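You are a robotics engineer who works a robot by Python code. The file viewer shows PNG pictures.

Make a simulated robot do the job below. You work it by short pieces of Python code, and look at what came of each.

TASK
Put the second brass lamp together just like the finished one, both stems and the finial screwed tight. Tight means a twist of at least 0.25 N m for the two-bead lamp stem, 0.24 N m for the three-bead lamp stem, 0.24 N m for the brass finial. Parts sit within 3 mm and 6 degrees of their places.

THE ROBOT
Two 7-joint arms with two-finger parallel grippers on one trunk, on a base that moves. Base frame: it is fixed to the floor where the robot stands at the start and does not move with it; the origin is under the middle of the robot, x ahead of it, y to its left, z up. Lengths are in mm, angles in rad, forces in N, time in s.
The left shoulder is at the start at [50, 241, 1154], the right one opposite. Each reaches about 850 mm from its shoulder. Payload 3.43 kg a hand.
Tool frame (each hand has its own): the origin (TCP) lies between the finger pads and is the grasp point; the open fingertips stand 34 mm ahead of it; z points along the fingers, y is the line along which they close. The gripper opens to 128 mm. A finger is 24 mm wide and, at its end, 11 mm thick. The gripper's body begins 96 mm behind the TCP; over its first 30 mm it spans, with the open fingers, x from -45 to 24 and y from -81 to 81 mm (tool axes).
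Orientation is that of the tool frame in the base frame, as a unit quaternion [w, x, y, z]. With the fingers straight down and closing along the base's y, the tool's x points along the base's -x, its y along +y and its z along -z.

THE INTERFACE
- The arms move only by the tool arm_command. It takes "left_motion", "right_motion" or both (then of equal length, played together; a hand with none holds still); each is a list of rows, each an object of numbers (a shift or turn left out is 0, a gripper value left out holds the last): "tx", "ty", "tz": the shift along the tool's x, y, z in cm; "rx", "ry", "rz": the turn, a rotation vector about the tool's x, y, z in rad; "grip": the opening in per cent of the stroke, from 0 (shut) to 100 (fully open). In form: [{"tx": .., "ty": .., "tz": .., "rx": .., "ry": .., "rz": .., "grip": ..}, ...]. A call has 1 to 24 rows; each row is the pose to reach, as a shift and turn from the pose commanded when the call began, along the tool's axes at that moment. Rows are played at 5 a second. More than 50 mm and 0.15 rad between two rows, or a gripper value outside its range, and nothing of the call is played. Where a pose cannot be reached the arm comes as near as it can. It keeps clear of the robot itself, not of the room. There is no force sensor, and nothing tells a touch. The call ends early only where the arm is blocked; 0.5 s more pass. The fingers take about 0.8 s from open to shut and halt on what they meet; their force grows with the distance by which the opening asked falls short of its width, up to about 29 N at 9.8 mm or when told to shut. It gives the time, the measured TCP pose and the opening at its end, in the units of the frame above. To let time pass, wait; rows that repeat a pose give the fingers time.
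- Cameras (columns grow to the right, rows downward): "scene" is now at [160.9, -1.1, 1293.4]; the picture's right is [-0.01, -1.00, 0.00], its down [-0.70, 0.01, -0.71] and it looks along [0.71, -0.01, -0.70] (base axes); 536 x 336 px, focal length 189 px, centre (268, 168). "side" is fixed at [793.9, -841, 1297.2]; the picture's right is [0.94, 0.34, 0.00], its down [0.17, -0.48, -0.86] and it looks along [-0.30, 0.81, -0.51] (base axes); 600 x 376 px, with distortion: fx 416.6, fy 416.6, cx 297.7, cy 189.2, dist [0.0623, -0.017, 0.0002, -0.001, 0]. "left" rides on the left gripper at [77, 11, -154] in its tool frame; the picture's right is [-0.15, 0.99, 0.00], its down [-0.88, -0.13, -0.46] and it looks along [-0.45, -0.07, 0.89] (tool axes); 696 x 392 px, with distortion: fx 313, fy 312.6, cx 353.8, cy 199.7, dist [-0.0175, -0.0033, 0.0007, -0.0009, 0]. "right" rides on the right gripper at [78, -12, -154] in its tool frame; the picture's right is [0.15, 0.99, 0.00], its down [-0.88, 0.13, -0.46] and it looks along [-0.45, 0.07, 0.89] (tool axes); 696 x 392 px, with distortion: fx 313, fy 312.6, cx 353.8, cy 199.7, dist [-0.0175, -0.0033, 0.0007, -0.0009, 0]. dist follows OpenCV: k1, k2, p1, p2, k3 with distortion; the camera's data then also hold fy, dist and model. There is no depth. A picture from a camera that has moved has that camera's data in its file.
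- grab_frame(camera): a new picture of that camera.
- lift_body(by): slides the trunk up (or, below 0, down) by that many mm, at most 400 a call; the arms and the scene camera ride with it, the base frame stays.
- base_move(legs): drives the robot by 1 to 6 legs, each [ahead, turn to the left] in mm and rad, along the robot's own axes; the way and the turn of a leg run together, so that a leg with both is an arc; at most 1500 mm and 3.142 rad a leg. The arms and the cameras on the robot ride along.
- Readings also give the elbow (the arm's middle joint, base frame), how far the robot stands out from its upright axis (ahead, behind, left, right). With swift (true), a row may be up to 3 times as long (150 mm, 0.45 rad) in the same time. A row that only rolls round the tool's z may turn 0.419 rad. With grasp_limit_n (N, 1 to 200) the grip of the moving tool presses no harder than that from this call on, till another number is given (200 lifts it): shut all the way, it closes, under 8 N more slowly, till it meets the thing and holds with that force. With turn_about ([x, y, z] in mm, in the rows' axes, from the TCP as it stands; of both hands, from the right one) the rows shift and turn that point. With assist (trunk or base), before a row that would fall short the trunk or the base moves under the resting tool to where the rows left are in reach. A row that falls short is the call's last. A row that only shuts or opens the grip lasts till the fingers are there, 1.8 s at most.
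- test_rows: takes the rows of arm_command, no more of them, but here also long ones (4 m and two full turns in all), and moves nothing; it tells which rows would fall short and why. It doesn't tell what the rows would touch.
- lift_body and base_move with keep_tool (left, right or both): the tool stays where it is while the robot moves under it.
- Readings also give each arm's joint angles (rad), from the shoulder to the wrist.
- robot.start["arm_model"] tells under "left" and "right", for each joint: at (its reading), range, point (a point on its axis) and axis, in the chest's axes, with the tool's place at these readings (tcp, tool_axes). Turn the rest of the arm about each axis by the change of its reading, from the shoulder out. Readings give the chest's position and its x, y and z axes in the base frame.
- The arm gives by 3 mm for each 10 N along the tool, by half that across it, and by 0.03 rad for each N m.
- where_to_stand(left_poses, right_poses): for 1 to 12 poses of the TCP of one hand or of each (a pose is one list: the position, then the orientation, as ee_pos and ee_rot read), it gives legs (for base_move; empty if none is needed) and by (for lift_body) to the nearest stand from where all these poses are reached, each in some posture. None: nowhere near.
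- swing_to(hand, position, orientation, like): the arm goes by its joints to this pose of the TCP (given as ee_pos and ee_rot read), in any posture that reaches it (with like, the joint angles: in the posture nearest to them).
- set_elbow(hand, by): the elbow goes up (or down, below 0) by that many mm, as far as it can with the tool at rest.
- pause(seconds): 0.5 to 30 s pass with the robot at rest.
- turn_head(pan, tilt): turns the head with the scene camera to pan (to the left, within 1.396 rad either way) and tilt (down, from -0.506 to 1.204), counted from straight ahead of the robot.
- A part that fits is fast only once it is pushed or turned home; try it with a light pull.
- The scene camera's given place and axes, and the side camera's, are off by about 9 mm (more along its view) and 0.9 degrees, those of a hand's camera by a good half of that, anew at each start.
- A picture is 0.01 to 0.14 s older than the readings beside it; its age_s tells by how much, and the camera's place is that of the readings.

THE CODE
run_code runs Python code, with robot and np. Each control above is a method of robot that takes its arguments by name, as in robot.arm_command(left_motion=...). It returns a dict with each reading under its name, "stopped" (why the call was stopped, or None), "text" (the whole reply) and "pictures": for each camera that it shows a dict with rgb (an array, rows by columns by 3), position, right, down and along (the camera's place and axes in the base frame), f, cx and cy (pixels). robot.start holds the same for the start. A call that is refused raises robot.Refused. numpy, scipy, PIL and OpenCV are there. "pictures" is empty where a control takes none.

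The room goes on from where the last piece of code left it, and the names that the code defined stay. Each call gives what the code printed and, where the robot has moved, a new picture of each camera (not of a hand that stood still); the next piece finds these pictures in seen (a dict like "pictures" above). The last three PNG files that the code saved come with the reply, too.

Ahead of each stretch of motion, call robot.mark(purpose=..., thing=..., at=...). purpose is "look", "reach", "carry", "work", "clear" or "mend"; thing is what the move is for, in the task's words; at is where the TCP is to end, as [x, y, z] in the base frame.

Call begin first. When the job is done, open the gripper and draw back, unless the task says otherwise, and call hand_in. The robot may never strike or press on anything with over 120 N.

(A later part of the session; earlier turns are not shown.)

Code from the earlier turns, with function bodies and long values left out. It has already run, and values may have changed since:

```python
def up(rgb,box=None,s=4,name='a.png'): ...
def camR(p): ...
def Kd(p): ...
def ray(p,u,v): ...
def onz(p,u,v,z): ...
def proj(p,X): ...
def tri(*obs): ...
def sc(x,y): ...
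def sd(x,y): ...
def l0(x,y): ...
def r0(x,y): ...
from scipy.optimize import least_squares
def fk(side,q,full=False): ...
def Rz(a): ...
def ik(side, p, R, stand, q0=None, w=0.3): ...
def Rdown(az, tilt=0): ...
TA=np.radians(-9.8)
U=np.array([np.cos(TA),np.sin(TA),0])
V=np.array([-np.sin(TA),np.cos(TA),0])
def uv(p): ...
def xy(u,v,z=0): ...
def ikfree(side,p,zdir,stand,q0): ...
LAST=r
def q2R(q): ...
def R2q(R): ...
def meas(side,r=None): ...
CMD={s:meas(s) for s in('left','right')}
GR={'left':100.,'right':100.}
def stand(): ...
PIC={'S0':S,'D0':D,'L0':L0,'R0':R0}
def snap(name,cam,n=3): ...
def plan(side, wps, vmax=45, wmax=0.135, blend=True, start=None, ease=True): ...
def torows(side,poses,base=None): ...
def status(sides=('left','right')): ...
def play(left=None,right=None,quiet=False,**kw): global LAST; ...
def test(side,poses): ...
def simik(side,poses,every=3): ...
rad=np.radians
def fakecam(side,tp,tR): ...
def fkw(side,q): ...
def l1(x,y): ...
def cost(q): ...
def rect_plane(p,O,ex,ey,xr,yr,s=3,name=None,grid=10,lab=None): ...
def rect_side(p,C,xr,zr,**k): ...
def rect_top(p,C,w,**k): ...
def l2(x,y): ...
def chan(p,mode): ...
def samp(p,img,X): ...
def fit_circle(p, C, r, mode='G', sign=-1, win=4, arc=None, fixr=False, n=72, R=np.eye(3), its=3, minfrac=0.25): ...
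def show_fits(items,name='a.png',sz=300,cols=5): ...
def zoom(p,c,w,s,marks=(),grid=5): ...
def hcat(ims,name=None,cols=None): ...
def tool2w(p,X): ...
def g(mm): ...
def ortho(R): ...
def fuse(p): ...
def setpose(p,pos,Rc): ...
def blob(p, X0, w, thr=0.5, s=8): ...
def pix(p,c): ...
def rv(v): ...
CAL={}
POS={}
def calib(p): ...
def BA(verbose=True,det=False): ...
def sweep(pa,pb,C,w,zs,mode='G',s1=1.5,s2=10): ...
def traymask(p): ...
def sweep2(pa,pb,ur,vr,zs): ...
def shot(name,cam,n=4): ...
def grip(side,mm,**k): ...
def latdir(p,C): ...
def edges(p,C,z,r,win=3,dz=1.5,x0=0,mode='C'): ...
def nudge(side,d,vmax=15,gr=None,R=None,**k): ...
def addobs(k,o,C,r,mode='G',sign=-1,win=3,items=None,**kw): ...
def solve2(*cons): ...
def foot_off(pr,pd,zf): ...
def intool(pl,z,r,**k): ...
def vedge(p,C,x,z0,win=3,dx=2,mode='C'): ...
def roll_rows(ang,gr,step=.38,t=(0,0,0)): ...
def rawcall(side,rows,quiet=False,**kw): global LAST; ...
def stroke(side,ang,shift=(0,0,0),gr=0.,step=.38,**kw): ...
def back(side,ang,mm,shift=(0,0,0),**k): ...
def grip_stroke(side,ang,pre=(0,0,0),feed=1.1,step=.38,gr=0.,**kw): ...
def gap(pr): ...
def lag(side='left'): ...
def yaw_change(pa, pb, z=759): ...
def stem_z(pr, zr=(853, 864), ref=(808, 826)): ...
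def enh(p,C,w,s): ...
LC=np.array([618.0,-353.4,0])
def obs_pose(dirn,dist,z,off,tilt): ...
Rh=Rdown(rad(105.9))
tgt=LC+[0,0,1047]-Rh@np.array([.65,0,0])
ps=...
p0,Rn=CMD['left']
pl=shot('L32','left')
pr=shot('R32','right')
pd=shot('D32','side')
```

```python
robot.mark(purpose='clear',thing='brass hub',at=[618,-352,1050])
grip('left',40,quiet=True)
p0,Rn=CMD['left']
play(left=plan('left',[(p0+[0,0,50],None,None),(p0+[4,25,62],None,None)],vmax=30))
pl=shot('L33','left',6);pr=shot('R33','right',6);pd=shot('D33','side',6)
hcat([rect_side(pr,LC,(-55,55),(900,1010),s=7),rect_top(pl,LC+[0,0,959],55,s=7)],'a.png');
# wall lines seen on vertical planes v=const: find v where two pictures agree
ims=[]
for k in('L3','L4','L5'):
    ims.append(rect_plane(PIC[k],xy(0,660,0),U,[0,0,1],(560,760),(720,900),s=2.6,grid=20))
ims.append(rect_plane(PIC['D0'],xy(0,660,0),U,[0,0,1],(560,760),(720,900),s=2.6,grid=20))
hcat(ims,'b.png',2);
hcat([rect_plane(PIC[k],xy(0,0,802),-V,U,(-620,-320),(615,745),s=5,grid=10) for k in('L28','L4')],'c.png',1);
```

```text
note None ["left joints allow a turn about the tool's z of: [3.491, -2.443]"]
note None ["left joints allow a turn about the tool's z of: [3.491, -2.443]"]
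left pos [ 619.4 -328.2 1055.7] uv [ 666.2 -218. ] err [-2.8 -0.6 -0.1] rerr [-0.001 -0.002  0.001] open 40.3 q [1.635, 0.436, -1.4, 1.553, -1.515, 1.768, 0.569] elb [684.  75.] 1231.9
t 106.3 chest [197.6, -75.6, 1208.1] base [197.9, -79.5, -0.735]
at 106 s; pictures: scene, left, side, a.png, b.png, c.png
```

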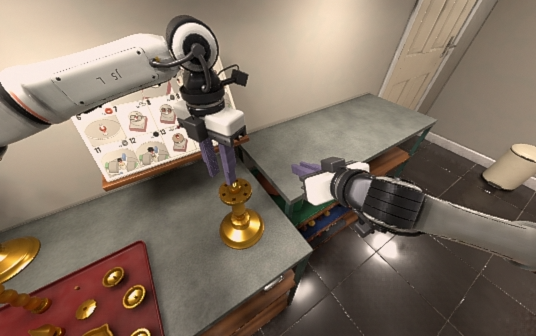

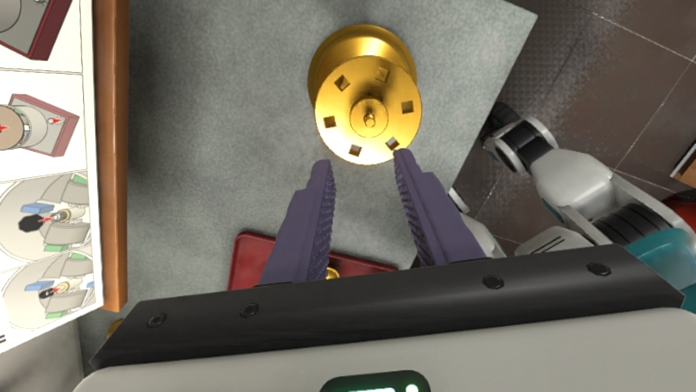

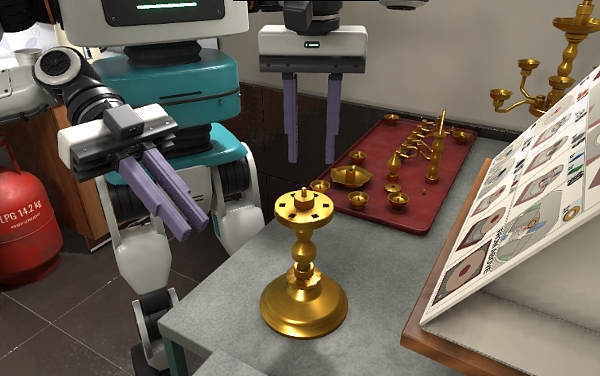

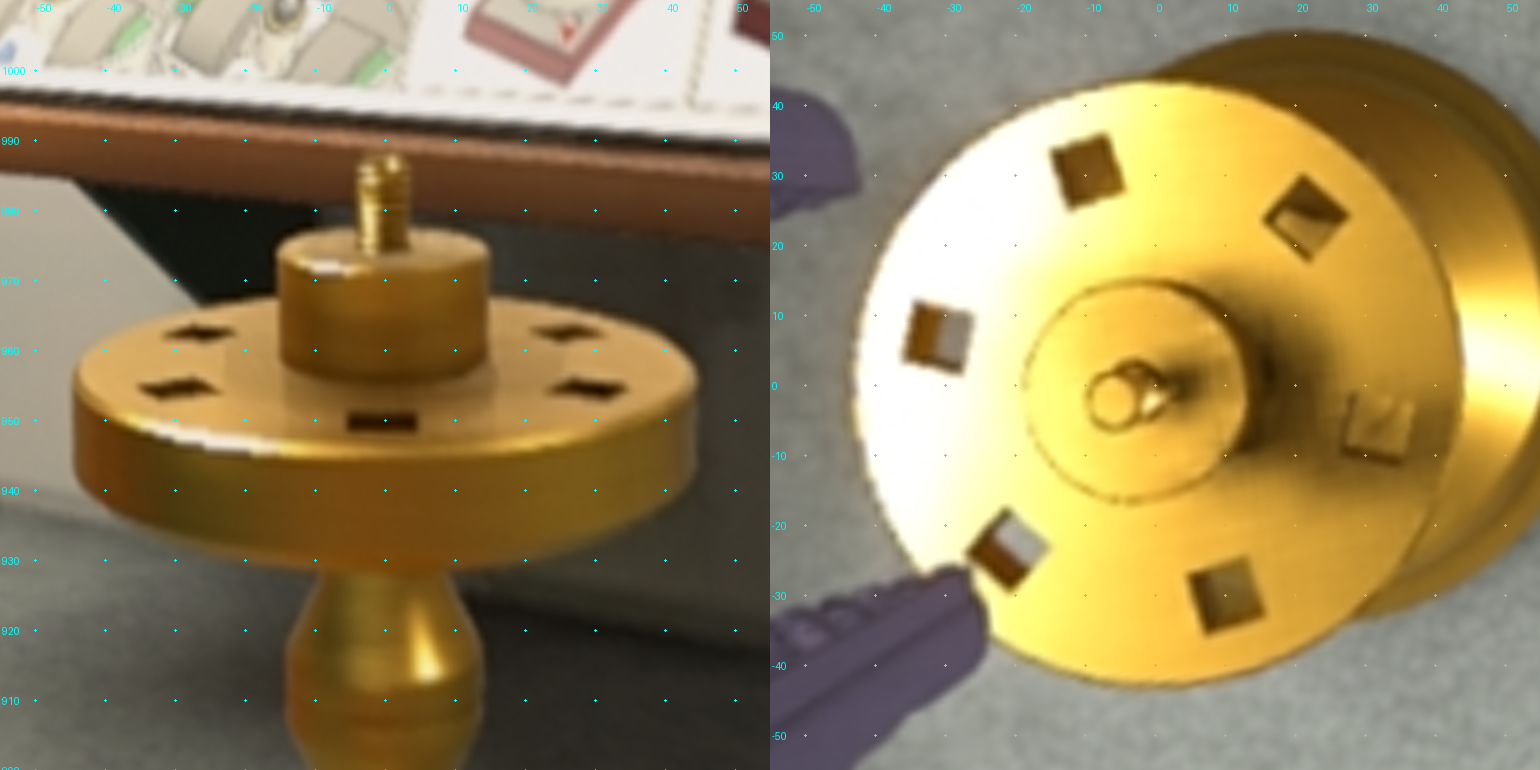

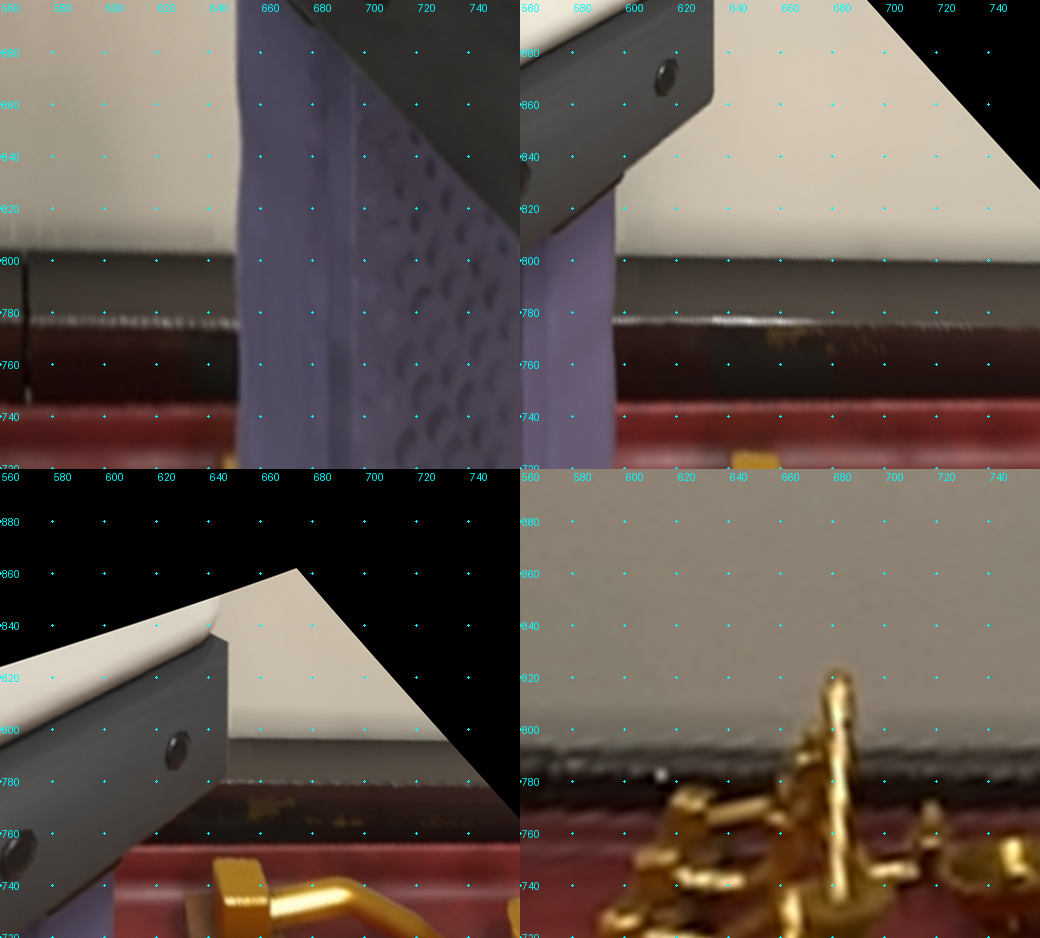

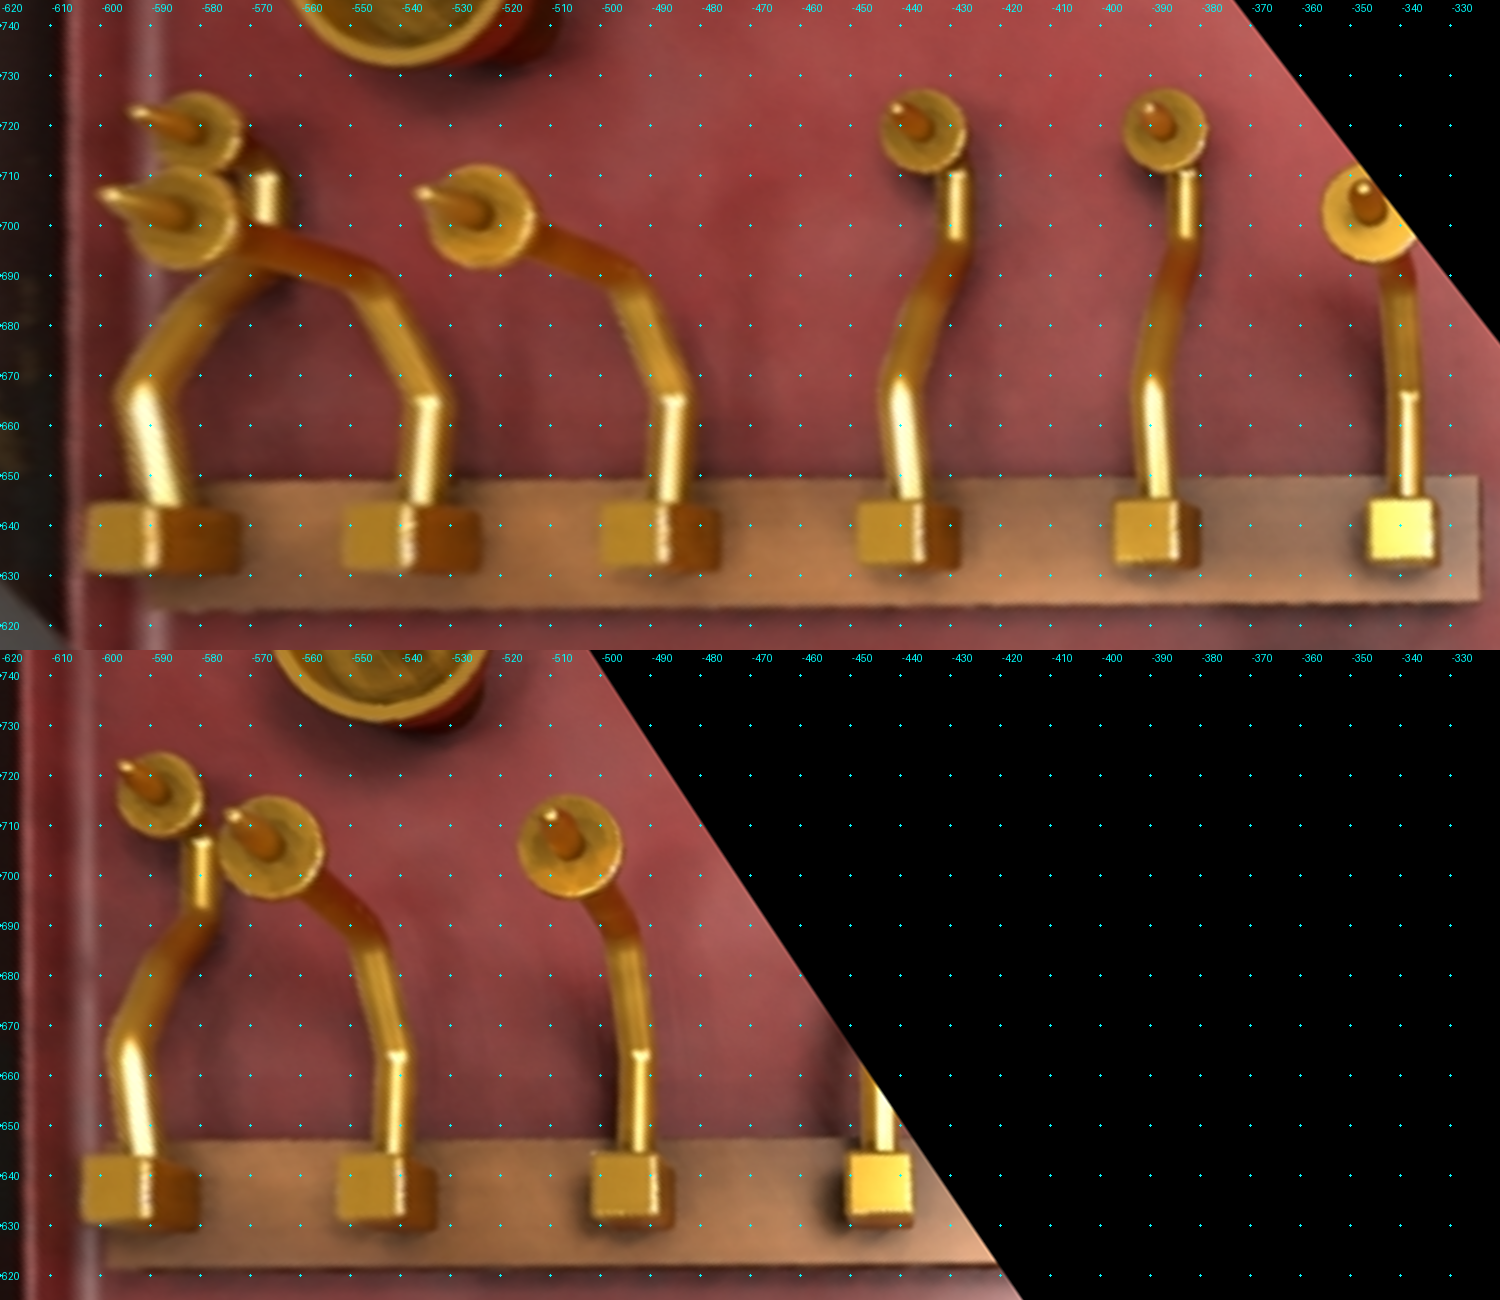

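```python
def sq_edges(p,C,ang,h,win=1.6,sides=(0,1,2,3),frac=.55,mode='C'):
    # offsets of the four edges of a horizontal square (half size h) centred at C
    imgs=[p['rgb'][...,k].astype(np.float32) for k in range(3)] if mode=='C' else [chan(p,mode)];out=[]
    for s in sides:
        a=ang+s*np.pi/2;n=np.array([np.cos(a),np.sin(a),0]);t=np.array([-n[1],n[0],0])
        d=h+np.linspace(-win,win,65);X=np.array(C,float)+d[None,:,None]*n+np.linspace(-h*frac,h*frac,9)[:,None,None]*t
        gq=np.sqrt(sum(np.gradient(samp(p,im,X)[0].mean(0))**2 for im in imgs));out.append(d[gq.argmax()])
    return np.array(out)
def sq_center(p,C,ang,h,**k):
    e=sq_edges(p,C,ang,h,**k);n=np.array([np.cos(ang),np.sin(ang),0]);t=np.array([-n[1],n[0],0])
    return np.array(C,float)+n*(e[0]-e[2])/2+t*(e[1]-e[3])/2,(e[0]+e[2])/2,(e[1]+e[3])/2
def fit_hub(p,c0,th0,z,js=range(6),verbose=True):
    pts=[]
    for j in js:
        a=th0+j*np.pi/3;C=np.array([c0[0]+32*np.cos(a),c0[1]+32*np.sin(a),z]);c,h1,h2=sq_center(p,C,a,4.4);pts.append((j,c,h1,h2))
    s=least_squares(lambda x:np.concatenate([c[:2]-x[:2]-x[3]*np.array([np.cos(x[2]+j*np.pi/3),np.sin(x[2]+j*np.pi/3)]) for j,c,_,_ in pts]+[[(x[3]-32)*.3]]),[c0[0],c0[1],th0,32],loss='cauchy',f_scale=.2)
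    if verbose: print('hub',s.x[:2].round(2).tolist(),'deg',np.degrees(s.x[2]).round(2),'r',s.x[3].round(2),'res',np.abs(s.fun).max().round(2),'half',np.round([np.mean([q[2] for q in pts]),np.mean([q[3] for q in pts])],2).tolist())
    return s.x
HB=fit_hub(PIC['L33'],LC,rad(18.3),959);fit_hub(PIC['L28'],POS['hub'],rad(39.4),779.3)
p=PIC['D33'];tp=meas('left')[0]
I1=rect_side(p,tp,(-100,100),(1120,1220),s=5)
ims=[rect_plane(PIC['L29'],xy(0,595.5,0),U,[0,0,1],(620,740),(760,860),s=5),rect_plane(PIC['L28'],xy(0,543.5,0),U,[0,0,1],(620,740),(760,860),s=5),rect_plane(PIC['L29'],xy(0,493.5,0),U,[0,0,1],(620,740),(760,860),s=5),rect_plane(PIC['L29'],xy(0,443,0),U,[0,0,1],(620,740),(760,860),s=5)]
hcat(ims,'a.png',2);I1.save('b.png')
# block tops
for i,(a,b) in enumerate([((-341.5,639.5),None),((-391,639),None),((-442.3,638.5),(-444.3,638.5)),((-493.5,638),(-495.3,638)),((-544.7,637.7),(-546,637.5)),((-596.2,637.5),(-596.8,637.2))]):
    qa=proj(PIC['L28'],xy(a[1],-a[0],802))[0]
    if b:
        qb=proj(PIC['L4'],xy(b[1],-b[0],802))[0];X,e=tri((PIC['L28'],*qa),(PIC['L4'],*qb));print(i+1,uv(X),X[2],e)
m=CAL['left'];fc=fakecam('left',np.zeros(3),np.eye(3))
for px in[(137,300),(616,243),(90,362),(685,297)]:
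    o,r=ray(fc,*px);print(px,o+r*(24-o[0])/r[0],o+r*(-96-o[2])/r[2])
```

```text
hub [618.23, -353.61] deg 18.05 r 31.86 res 0.58 half [4.47, 4.26]
hub [621.59, 261.6] deg 39.21 r 32.1 res 0.12 half [4.49, 4.52]
3 [639.  444.4] 798.2380975032847 [0.2, 0.2]
4 [638.4 496.2] 798.5645345891828 [0.2, 0.2]
5 [637.9 547.3] 799.347205071306 [0.0, 0.0]
6 [637.5 597.9] 800.559396501091 [0.1, 0.1]
(137, 300) [ 24.  -63.2 -97.5] [ 22.8 -64.7 -96. ]
(616, 243) [ 24.   62.8 -97.7] [ 22.6  64.3 -96. ]
(90, 362) [  24.   -62.2 -116.4] [ -0.5 -92.8 -96. ]
(685, 297) [  24.    62.9 -116.3] [ -0.3  89.5 -96. ]
at 106 s; pictures: a.png, b.png
```

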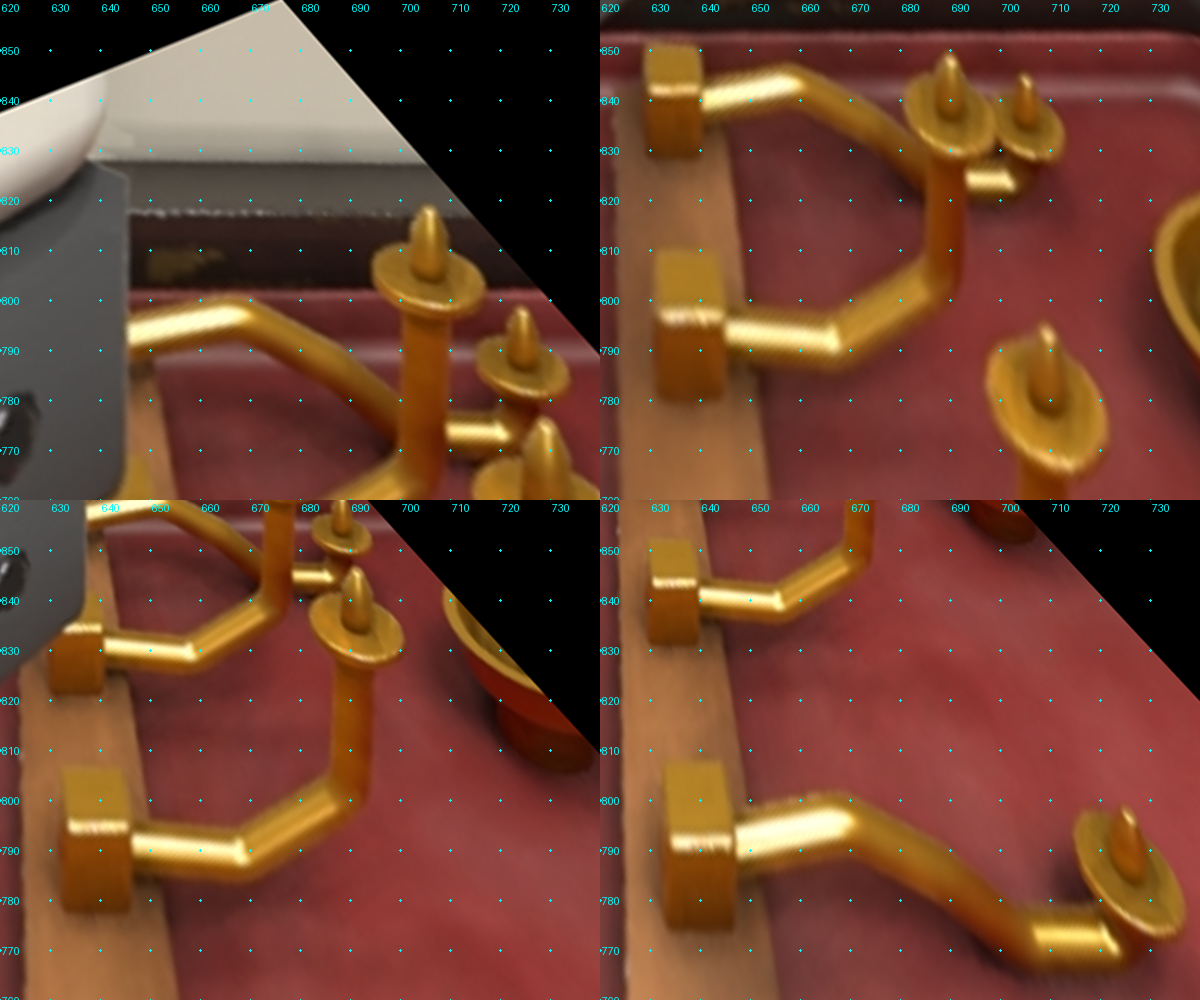

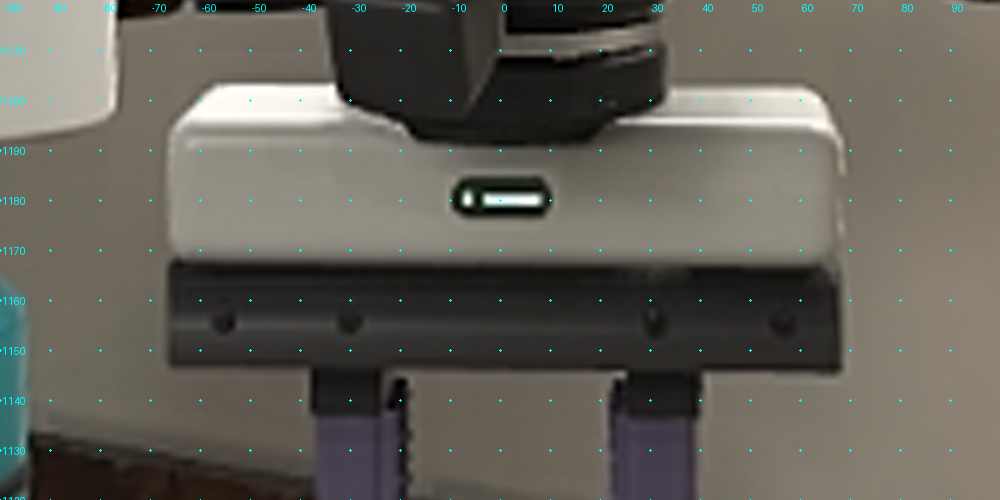

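```python
AD=TA+rad(.6);adir=np.array([np.cos(AD),np.sin(AD),0])
BLK={i:xy(640.1-.54*(i-1),341.9+51.25*(i-1),798.7) for i in range(1,7)}
def dirv(a): return np.array([np.cos(a),np.sin(a),0])
def boxpts(x,y,z,n=6): return np.array([[a,b,c] for a in np.linspace(*x,n) for b in np.linspace(*y,n) for c in np.linspace(*z,n)])
def handcloud(side,op):
    sy=1 if side=='left' else -1
    return np.vstack([boxpts((-12,12),(-op/2-16,op/2+16),(-96,34)),boxpts((-45,24),(-66,66),(-150,-96)),boxpts((55,105),(sy*8-25,sy*8+25),(-190,-135)),boxpts((-45,45),(-45,45),(-280,-150))])
from scipy.spatial import cKDTree
def clearance(pl_,Rl_,opl=30,pr_=None,Rr_=None,opr=14):
    if pr_ is None: pr_,Rr_=CMD['right']
    return round(float(cKDTree(handcloud('right',opr)@Rr_.T+pr_).query(handcloud('left',opl)@Rl_.T+pl_)[0].min()))
for th in(18,138,198,258,318): print(th,clearance(LC+36.5*dirv(rad(th))+[0,0,995],Rdown(rad(th+180))))
tg=BLK[2]*[1,1,0]+4.5*adir
ps=plan('left',[(xy(665,60,1010),Rdown(rad(45)),None),(tg+[0,0,900],Rdown(AD),g(27)),(tg+[0,0,817],None,None)])
simik('left',ps,3);test('left',ps)
```

```text
18 132
138 72
198 28
258 64
318 91
0 [ 668 -200] 1053 0.0 [ 1.63  0.49 -1.4   1.61 -1.51  1.77  0.51] [685  93] 1228
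3 [ 667 -100] 1036 0.0 [ 1.58  0.82 -1.38  1.94 -1.49  1.76  0.12] [683 194] 1215
6 [665   0] 1019 0.0 [ 1.54  1.17 -1.37  2.17 -1.48  1.72 -0.39] [645 295] 1208
9 [661 108] 994 0.0 [ 1.49  1.58 -1.4   2.3  -1.51  1.63 -1.04] [558 389] 1210
12 [654 229] 954 0.0 [ 1.43  2.   -1.54  2.28 -1.59  1.46 -1.82] [442 439] 1224
15 [646 350] 914 0.0 [ 1.42  2.22 -1.71  2.06 -1.61  1.3  -2.61] [373 445] 1231
18 [644 393] 829 0.0 [ 1.47  2.16 -2.01  1.86 -1.67  1.05 -2.85] [389 446] 1215
19 [644 393] 817 0.0 [ 1.48  2.14 -2.05  1.84 -1.68  1.02 -2.84] [395 446] 1213
20 rows; every row is in reach
at 106 s; pictures: scene, side
```

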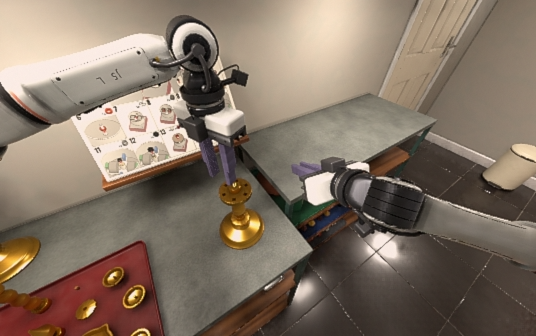

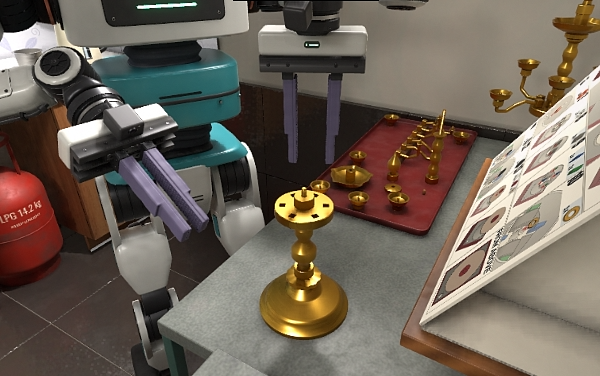

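```python
robot.mark(purpose='reach',thing='low lamp arm (first)',at=(tg+[0,0,817]).tolist())
ps=plan('left',[(xy(665,60,1010),Rdown(rad(45)),None),(tg+[0,0,885],Rdown(AD),g(27)),(tg+[0,0,858],None,None)])
play(left=ps)
pl=shot('L34','left')
c,h1,h2=sq_center(pl,BLK[2],AD,6.5);print(uv(c),h1,h2,'in tool',(pl['best'][1].T@(c-pl['best'][0])).round(2))
rect_plane(pl,BLK[2],-V,U,(-70,70),(-30,100),s=7,name='a.png');
```

```text
note None ["left joints allow a turn about the tool's z of: [0.0, -5.76]"]
left pos [703.6 280.7 856. ] uv [645.6 396.4] err [ 2.   2.9 -2. ] rerr [-0.002  0.     0.002] open 27.3 q [1.335, 2.182, -1.864, 1.892, -1.59, 1.066, -2.871] elb [386. 446.] 1236.9
t 110.5 chest [197.0, -76.8, 1205.5] base [197.9, -79.5, -0.735]
[639.9 394. ] 6.550000000000001 6.7 in tool [ 6.  -1.7 57.1]
at 111 s; pictures: scene, left, side, a.png
```

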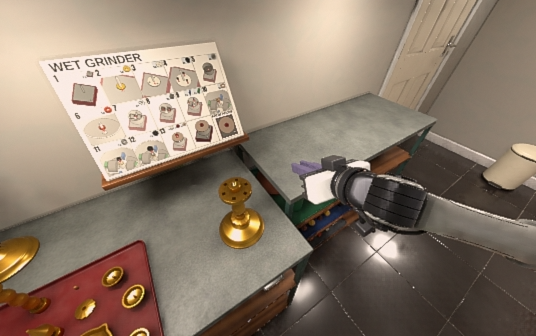

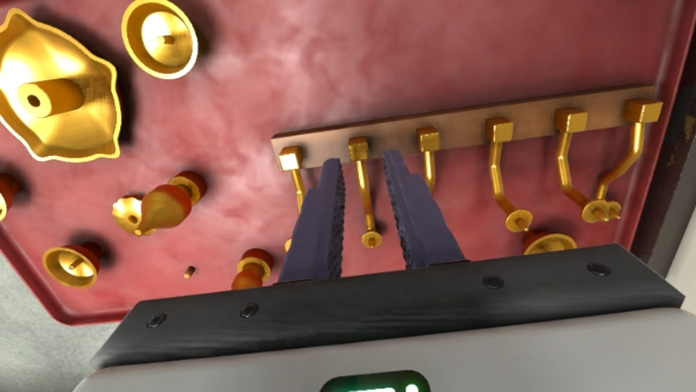

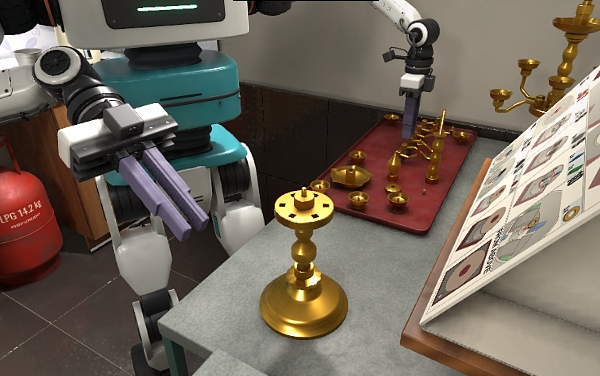

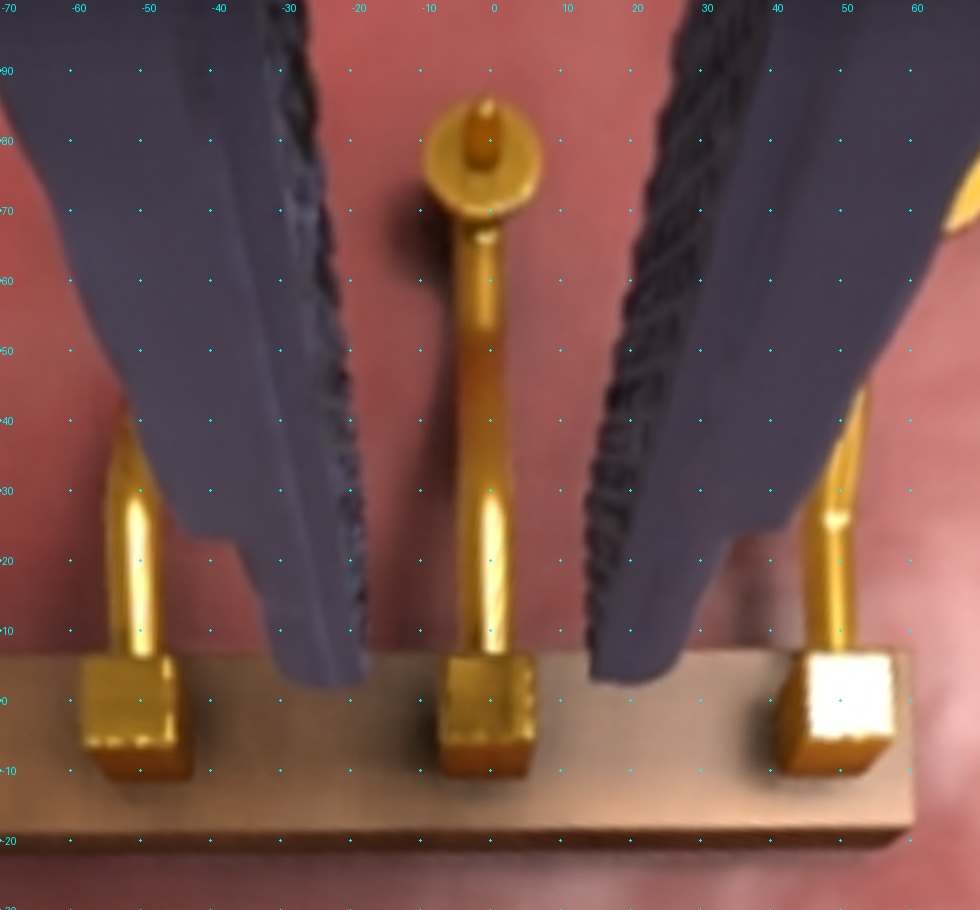

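```python
def block_in_tool(pl,C,ang):
    c,h1,h2=sq_center(pl,C,ang,6.5);t=pl['best'][1].T@(c-pl['best'][0]);print('block',uv(c).round(2),round(h1,2),round(h2,2),'in tool',t.round(2),'tcp',pl['best'][0]);return t
p0,Rn=CMD['left']
play(left=plan('left',[(p0+Rn@np.array([1.3,-1.6,14]),None,None),(p0+Rn@np.array([1.3,-1.6,39]),None,g(22))],vmax=14))
pl=shot('L35','left');t=block_in_tool(pl,BLK[2]+[0,.7,0],AD)
rect_plane(pl,BLK[2],-V,U,(-70,70),(-30,100),s=7,name='a.png');
```

```text
note None ["left joints allow a turn about the tool's z of: [0.175, -5.934]"]
left pos [700.7 275.6 818. ] uv [643.6 390.8] err [ 0.7 -0.9 -1. ] rerr [-0.002  0.002  0.002] open 22.2 q [1.333, 2.11, -1.983, 1.852, -1.62, 0.946, -2.834] elb [406. 444.] 1229.1
t 111.8 chest [197.1, -76.9, 1205.5] base [198.0, -79.5, -0.735]
block [638.7 392.5] 6.3 6.28 in tool [ 5.4  1.2 19.4] tcp [701.4 276.  818.1]
at 112 s; pictures: scene, left, side, a.png
```

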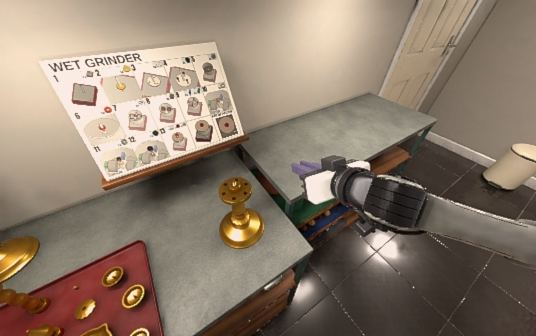

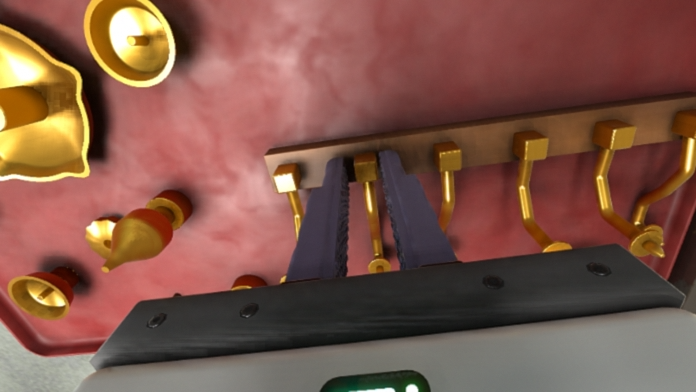

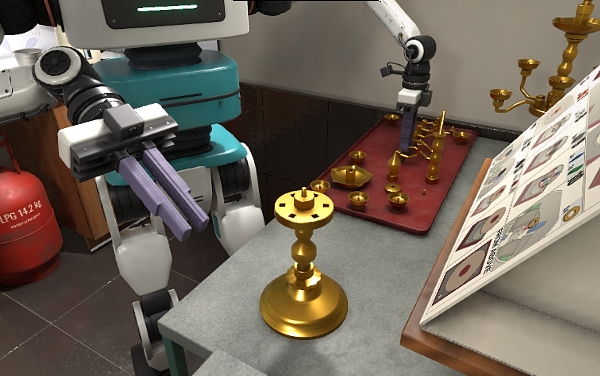

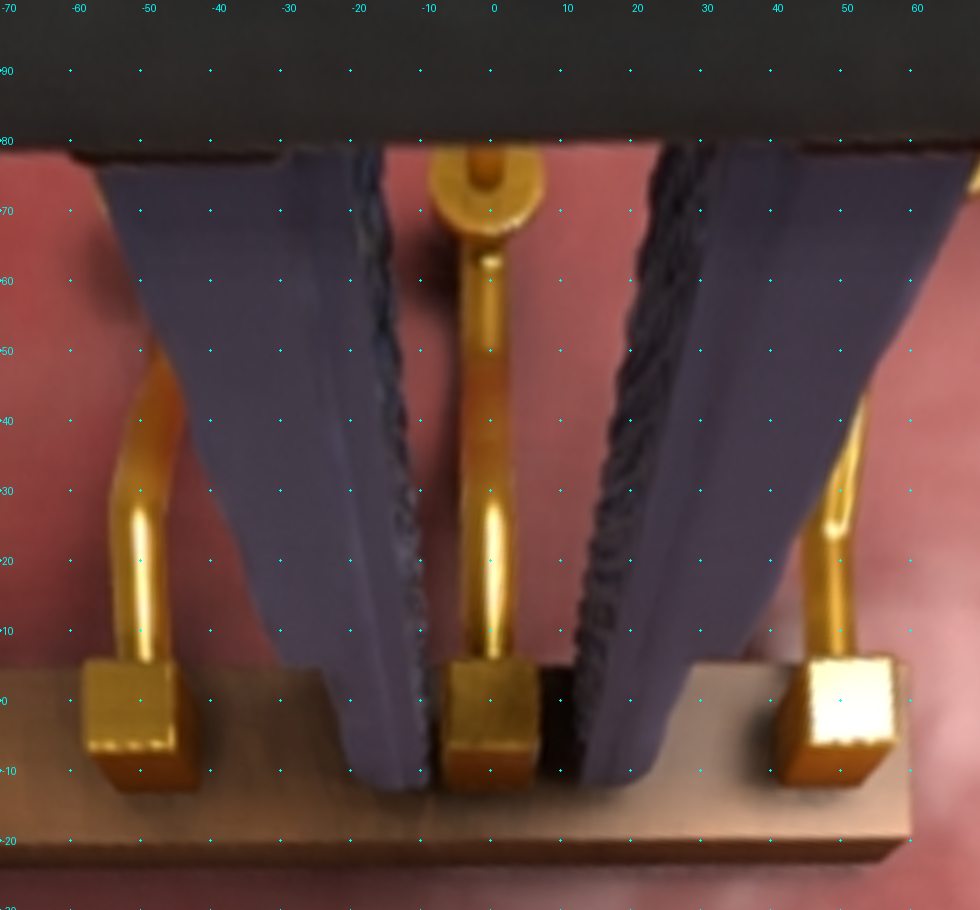

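```python
p0,Rn=CMD['left'];p1=p0+Rn@np.array([.3,.8,0])
play(left=[(p1,Rn,GR['left']),(p1,Rn,0.)],quiet=True)
pl=shot('L36','left');t=block_in_tool(pl,BLK[2],AD);print(LAST['left_opening'])
robot.mark(purpose='carry',thing='low lamp arm (first) into the hub',at=(LC+37*dirv(rad(78))+[0,0,996]).tolist())
play(left=plan('left',[(p1+[0,0,32],None,None)],vmax=10))
pl2=shot('L37','left')
hcat([zoom(PIC[k],(368,205),80,5,grid=0) for k in('L36','L37')],'a.png');
```

```text
note None ["left joints allow a turn about the tool's z of: [0.175, -5.934]"]
block [639.  392.3] 5.85 6.95 in tool [ 4.1  0.1 18.2] tcp [700.5 277.  816.9]
13.1
note None ["left joints allow a turn about the tool's z of: [0.0, -5.934]"]
left pos [697.3 276.3 849.8] uv [640.1 391. ] err [-2.6 -1.  -1.2] rerr [-0.004  0.004  0.002] open 13.1 q [1.333, 2.178, -1.888, 1.902, -1.604, 1.044, -2.855] elb [388. 445.] 1240.6
t 114.2 chest [196.3, -76.3, 1206.5] base [198.0, -79.5, -0.735]
at 114 s; pictures: scene, left, side, a.png
```

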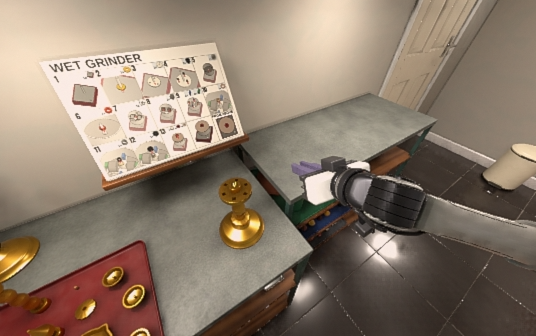

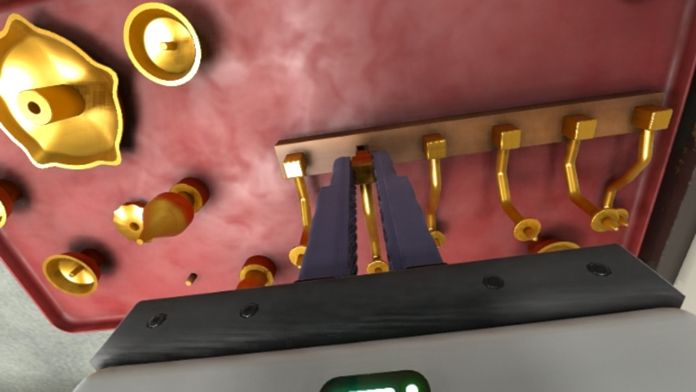

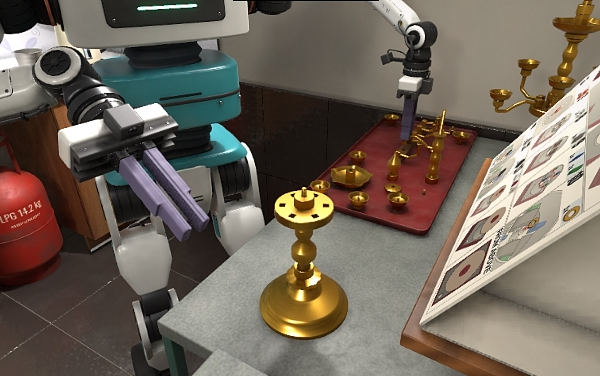

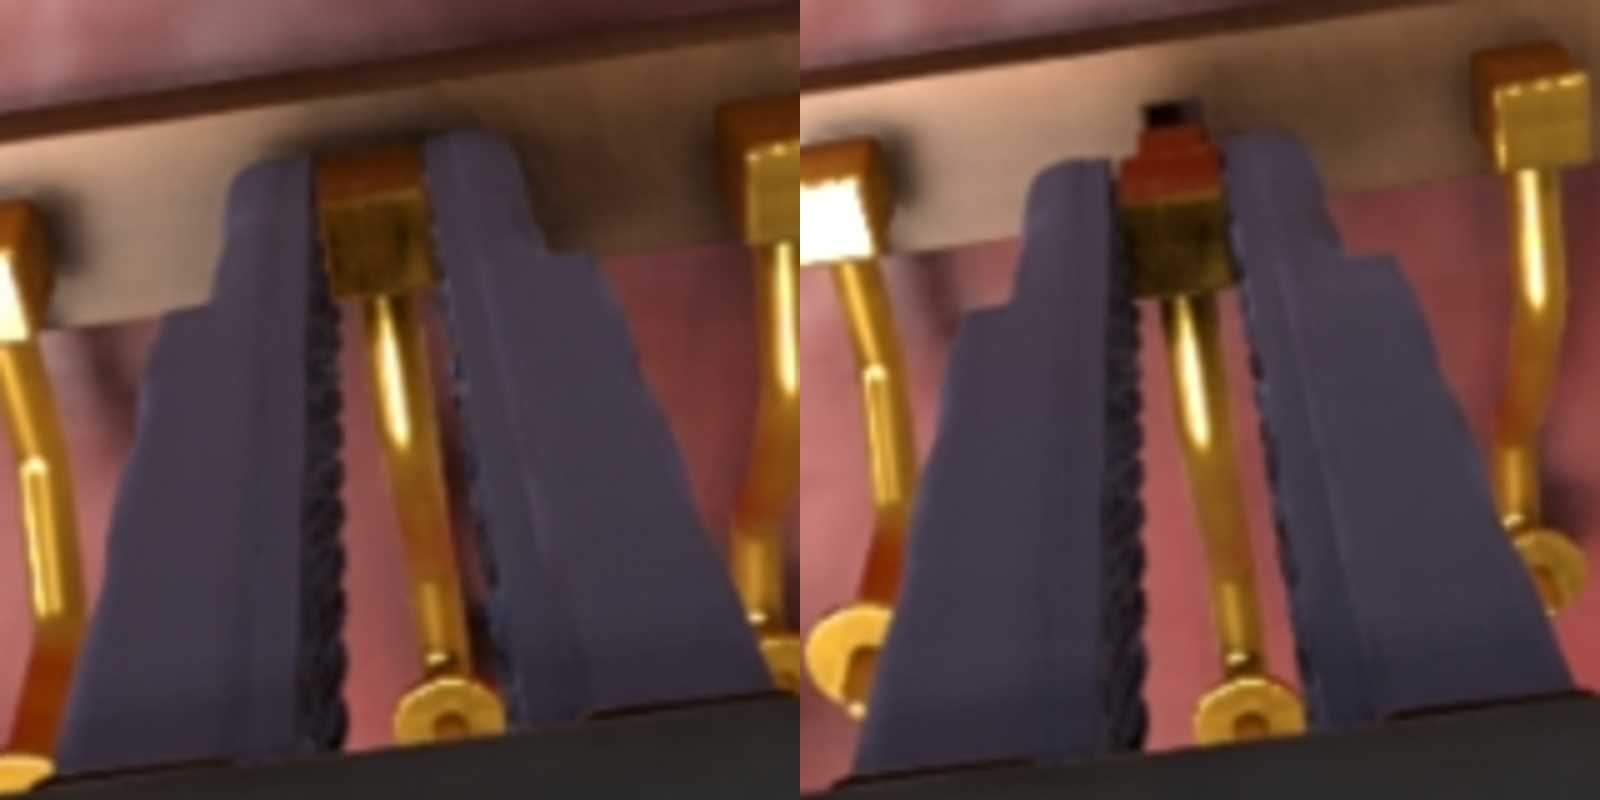

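```python
def sock(j): a=HB[2]+j*np.pi/3;return np.array([HB[0],HB[1],0])+32*dirv(a),a
sk,th=sock(1);Rp=Rdown(th);tgt=sk-Rp@np.array([4.3,0,0])+[0,0,1018]
p0,Rn=CMD['left']
ps=plan('left',[(xy(632,385,915),None,None),(xy(625,250,995),Rdown(rad(25)),None),(xy(660,-20,1038),Rdown(rad(62)),None),(tgt+[0,0,20],Rp,None),(tgt,None,None)],vmax=42)
test('left',ps);play(left=ps)
def views(tag,sk,zr=(940,1020),w=40,s=9):
    pl=shot('L'+tag,'left');pr=shot('R'+tag,'right');pd=shot('D'+tag,'side')
    hcat([rect_side(pr,sk,(-w,w),zr,s=s,grid=5),rect_side(pd,sk,(-w,w),zr,s=s,grid=5)],'a.png')
    R=pl['best'][1];ex=R[:,1]*[1,1,0];ey=-R[:,0]*[1,1,0]
    rect_plane(pl,sk+[0,0,959],-ex,ey,(-55,55),(-80,45),s=8,name='b.png',grid=5)
    return pl,pr,pd
pl,pr,pd=views('38',sk)
```

```text
19 rows; every row is in reach
note None ["left joints allow a turn about the tool's z of: [2.967, -2.793]"]
left pos [ 626.9 -320.4 1016.1] uv [ 672.3 -209. ] err [ 1.2 -2.3 -1.9] rerr [ 0.     0.    -0.004] open 13.1 q [1.557, 0.478, -1.417, 1.6, -1.581, 1.717, 0.072] elb [685.  88.] 1209.4
t 118.3 chest [196.6, -76.5, 1209.0] base [198.0, -79.4, -0.735]
at 118 s; pictures: scene, left, side, a.png, b.png
```

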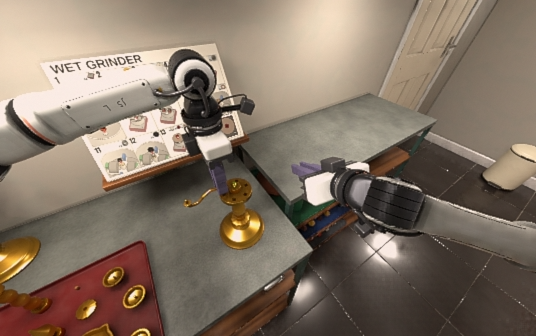

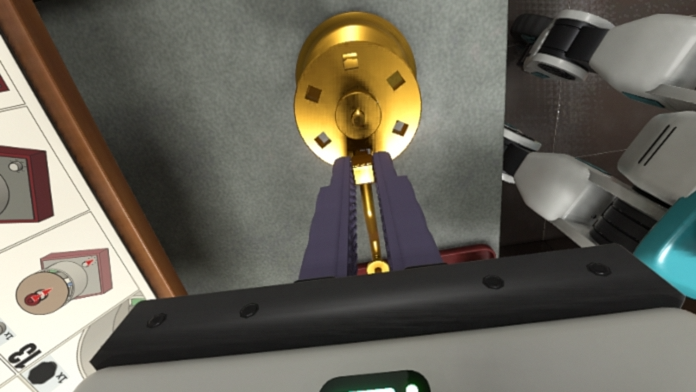

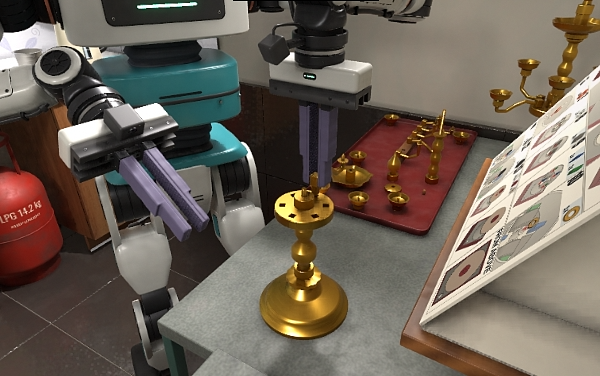

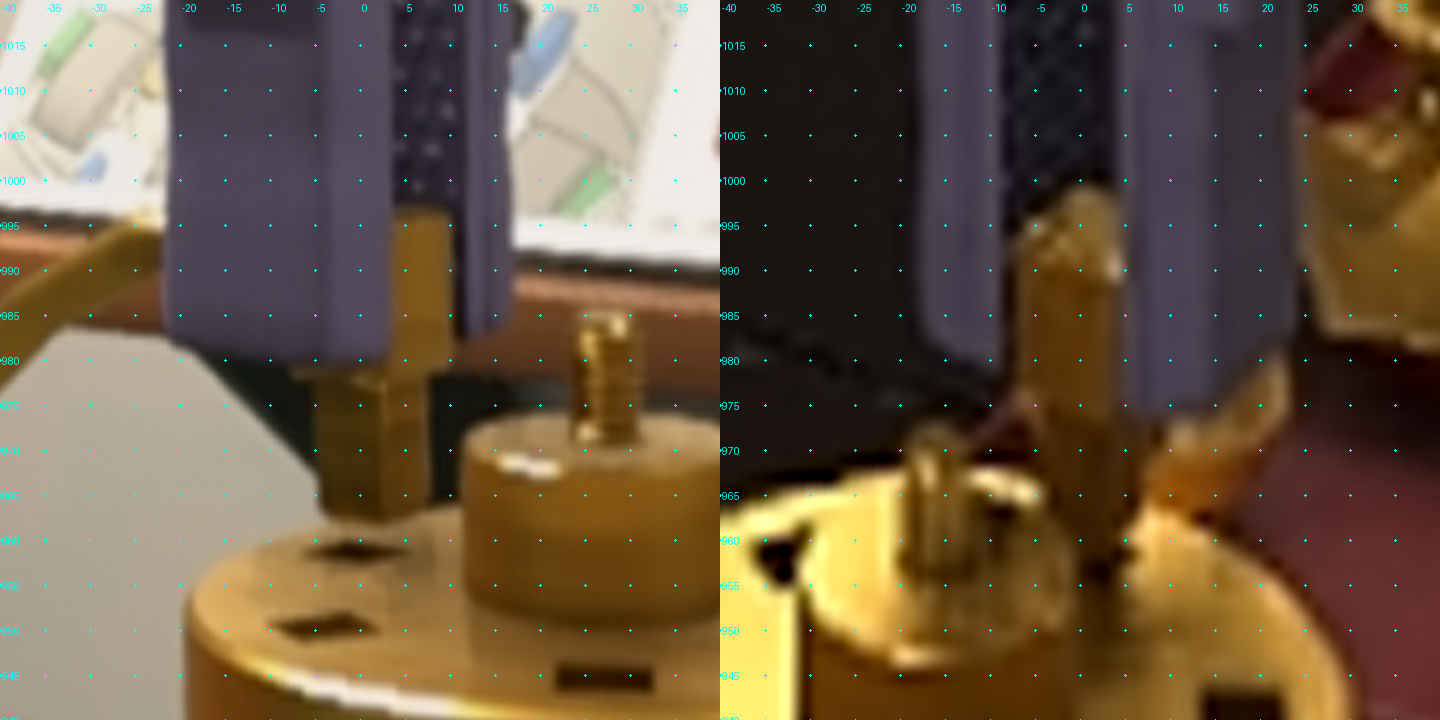

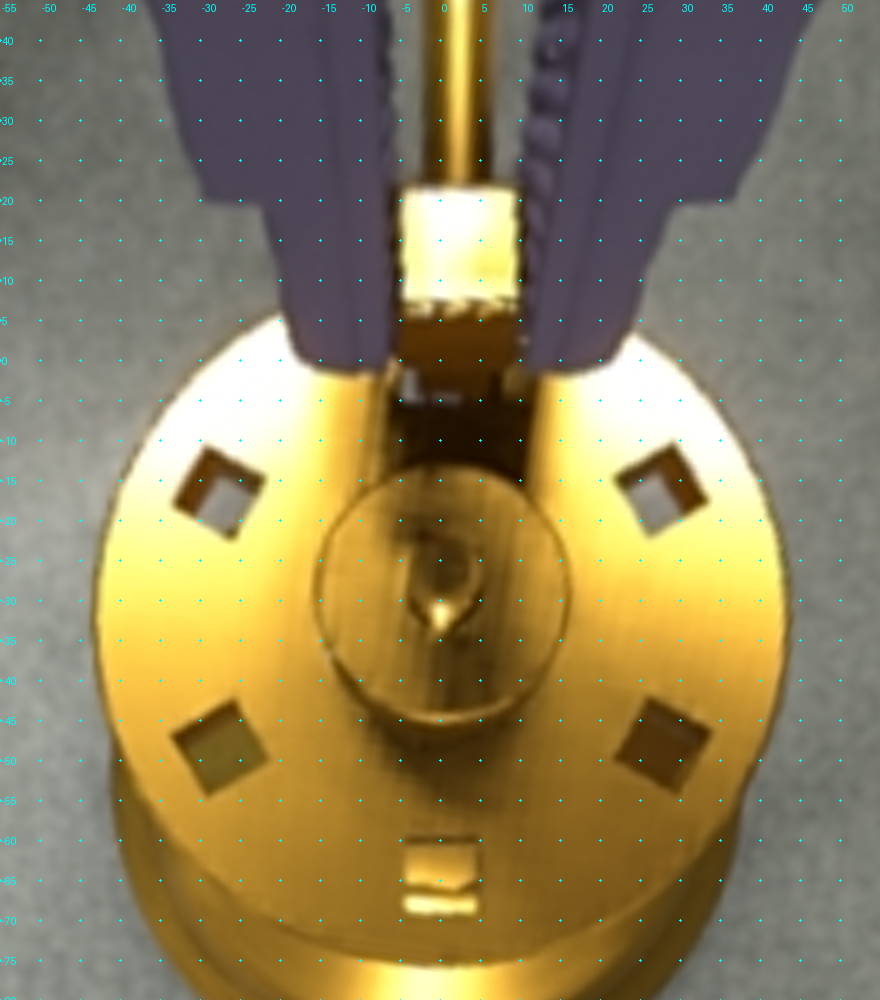

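```python
def peg_off(pl,j,zb,xb,js=None,zh=959):
    js=js if js is not None else [k for k in range(6) if k!=j]
    hb=fit_hub(pl,HB[:2],HB[2],zh,js);a=hb[2]+j*np.pi/3;s=np.array([hb[0],hb[1],0])+32*dirv(a)
    tp,tR=pl['best'];az=np.arctan2(-tR[1,0],-tR[0,0])
    c,h1,h2=sq_center(pl,tp+tR@np.array([xb,0,zb]),az,6.5,win=1.4);tb=tR.T@(c-tp)
    peg=tp+tR@np.array([xb,tb[1],zb+34]);d=(peg-s)*[1,1,0]
    dy=(np.degrees(az-a)+90)%180-90
    print('block in tool',tb.round(2),round(h1,2),round(h2,2),'peg z',peg[2].round(1),'off',d.round(2),'radial',(d@dirv(a)).round(2),'tang',(d@dirv(a+np.pi/2)).round(2),'yaw',round(dy,2))
    return d,a
d,a=peg_off(PIC['L38'],1,18.2,4.3)
pr=PIC['R38'];e=latdir(pr,sk);print('R lat',e.round(3).tolist(),'pred',d@e)
print('peg',edges(pr,sk,970,6.3,2,x0=1.2,dz=2),'boss',edges(pr,LC,967,15,2,dz=2),'hub',edges(pr,LC,950,44,2,dz=2))
```

```text
hub [618.11, -353.93] deg 18.12 r 31.99 res 0.43 half [4.5, 4.48]
block in tool [ 3.9  0.1 18.2] 5.62 5.82 peg z 963.7 off [ 1.1 -1.7  0. ] radial -1.42 tang -1.43 yaw -0.3
R lat [0.394, -0.919, 0.0] pred 1.984142443217001
peg (np.float64(0.40000000000000036), np.float64(7.3)) boss (np.float64(-0.2999999999999998), np.float64(14.8)) hub (np.float64(-0.14999999999999858), np.float64(44.65))
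at 118 s; pictures: none, as the robot has not moved
```

```python
nudge('left',[-1.1,1.3,-2],vmax=5)
pl,pr,pd=views('39',sk);d,a=peg_off(pl,1,18.2,4.05);print('pred R',d@latdir(pr,sk))
```

```text
note None ["left joints allow a turn about the tool's z of: [2.967, -2.793]"]
left pos [ 625.8 -318.  1015.5] uv [ 670.8 -206.8] err [ 1.2 -1.2 -0.5] rerr [ 0.     0.    -0.007] open 13.1 q [1.557, 0.483, -1.417, 1.613, -1.58, 1.717, 0.079] elb [687.  90.] 1207.6
t 119.0 chest [196.5, -76.5, 1209.0] base [197.9, -79.5, -0.735]
hub [618.27, -353.36] deg 18.06 r 31.92 res 0.55 half [4.48, 4.49]
block in tool [ 3.9  0.1 18.2] 5.58 5.82 peg z 963.4 off [-0.7  0.3  0. ] radial 0.1 tang 0.76 yaw -0.41
pred R -0.5232019405612222
at 119 s; pictures: scene, side, a.png, b.png
```

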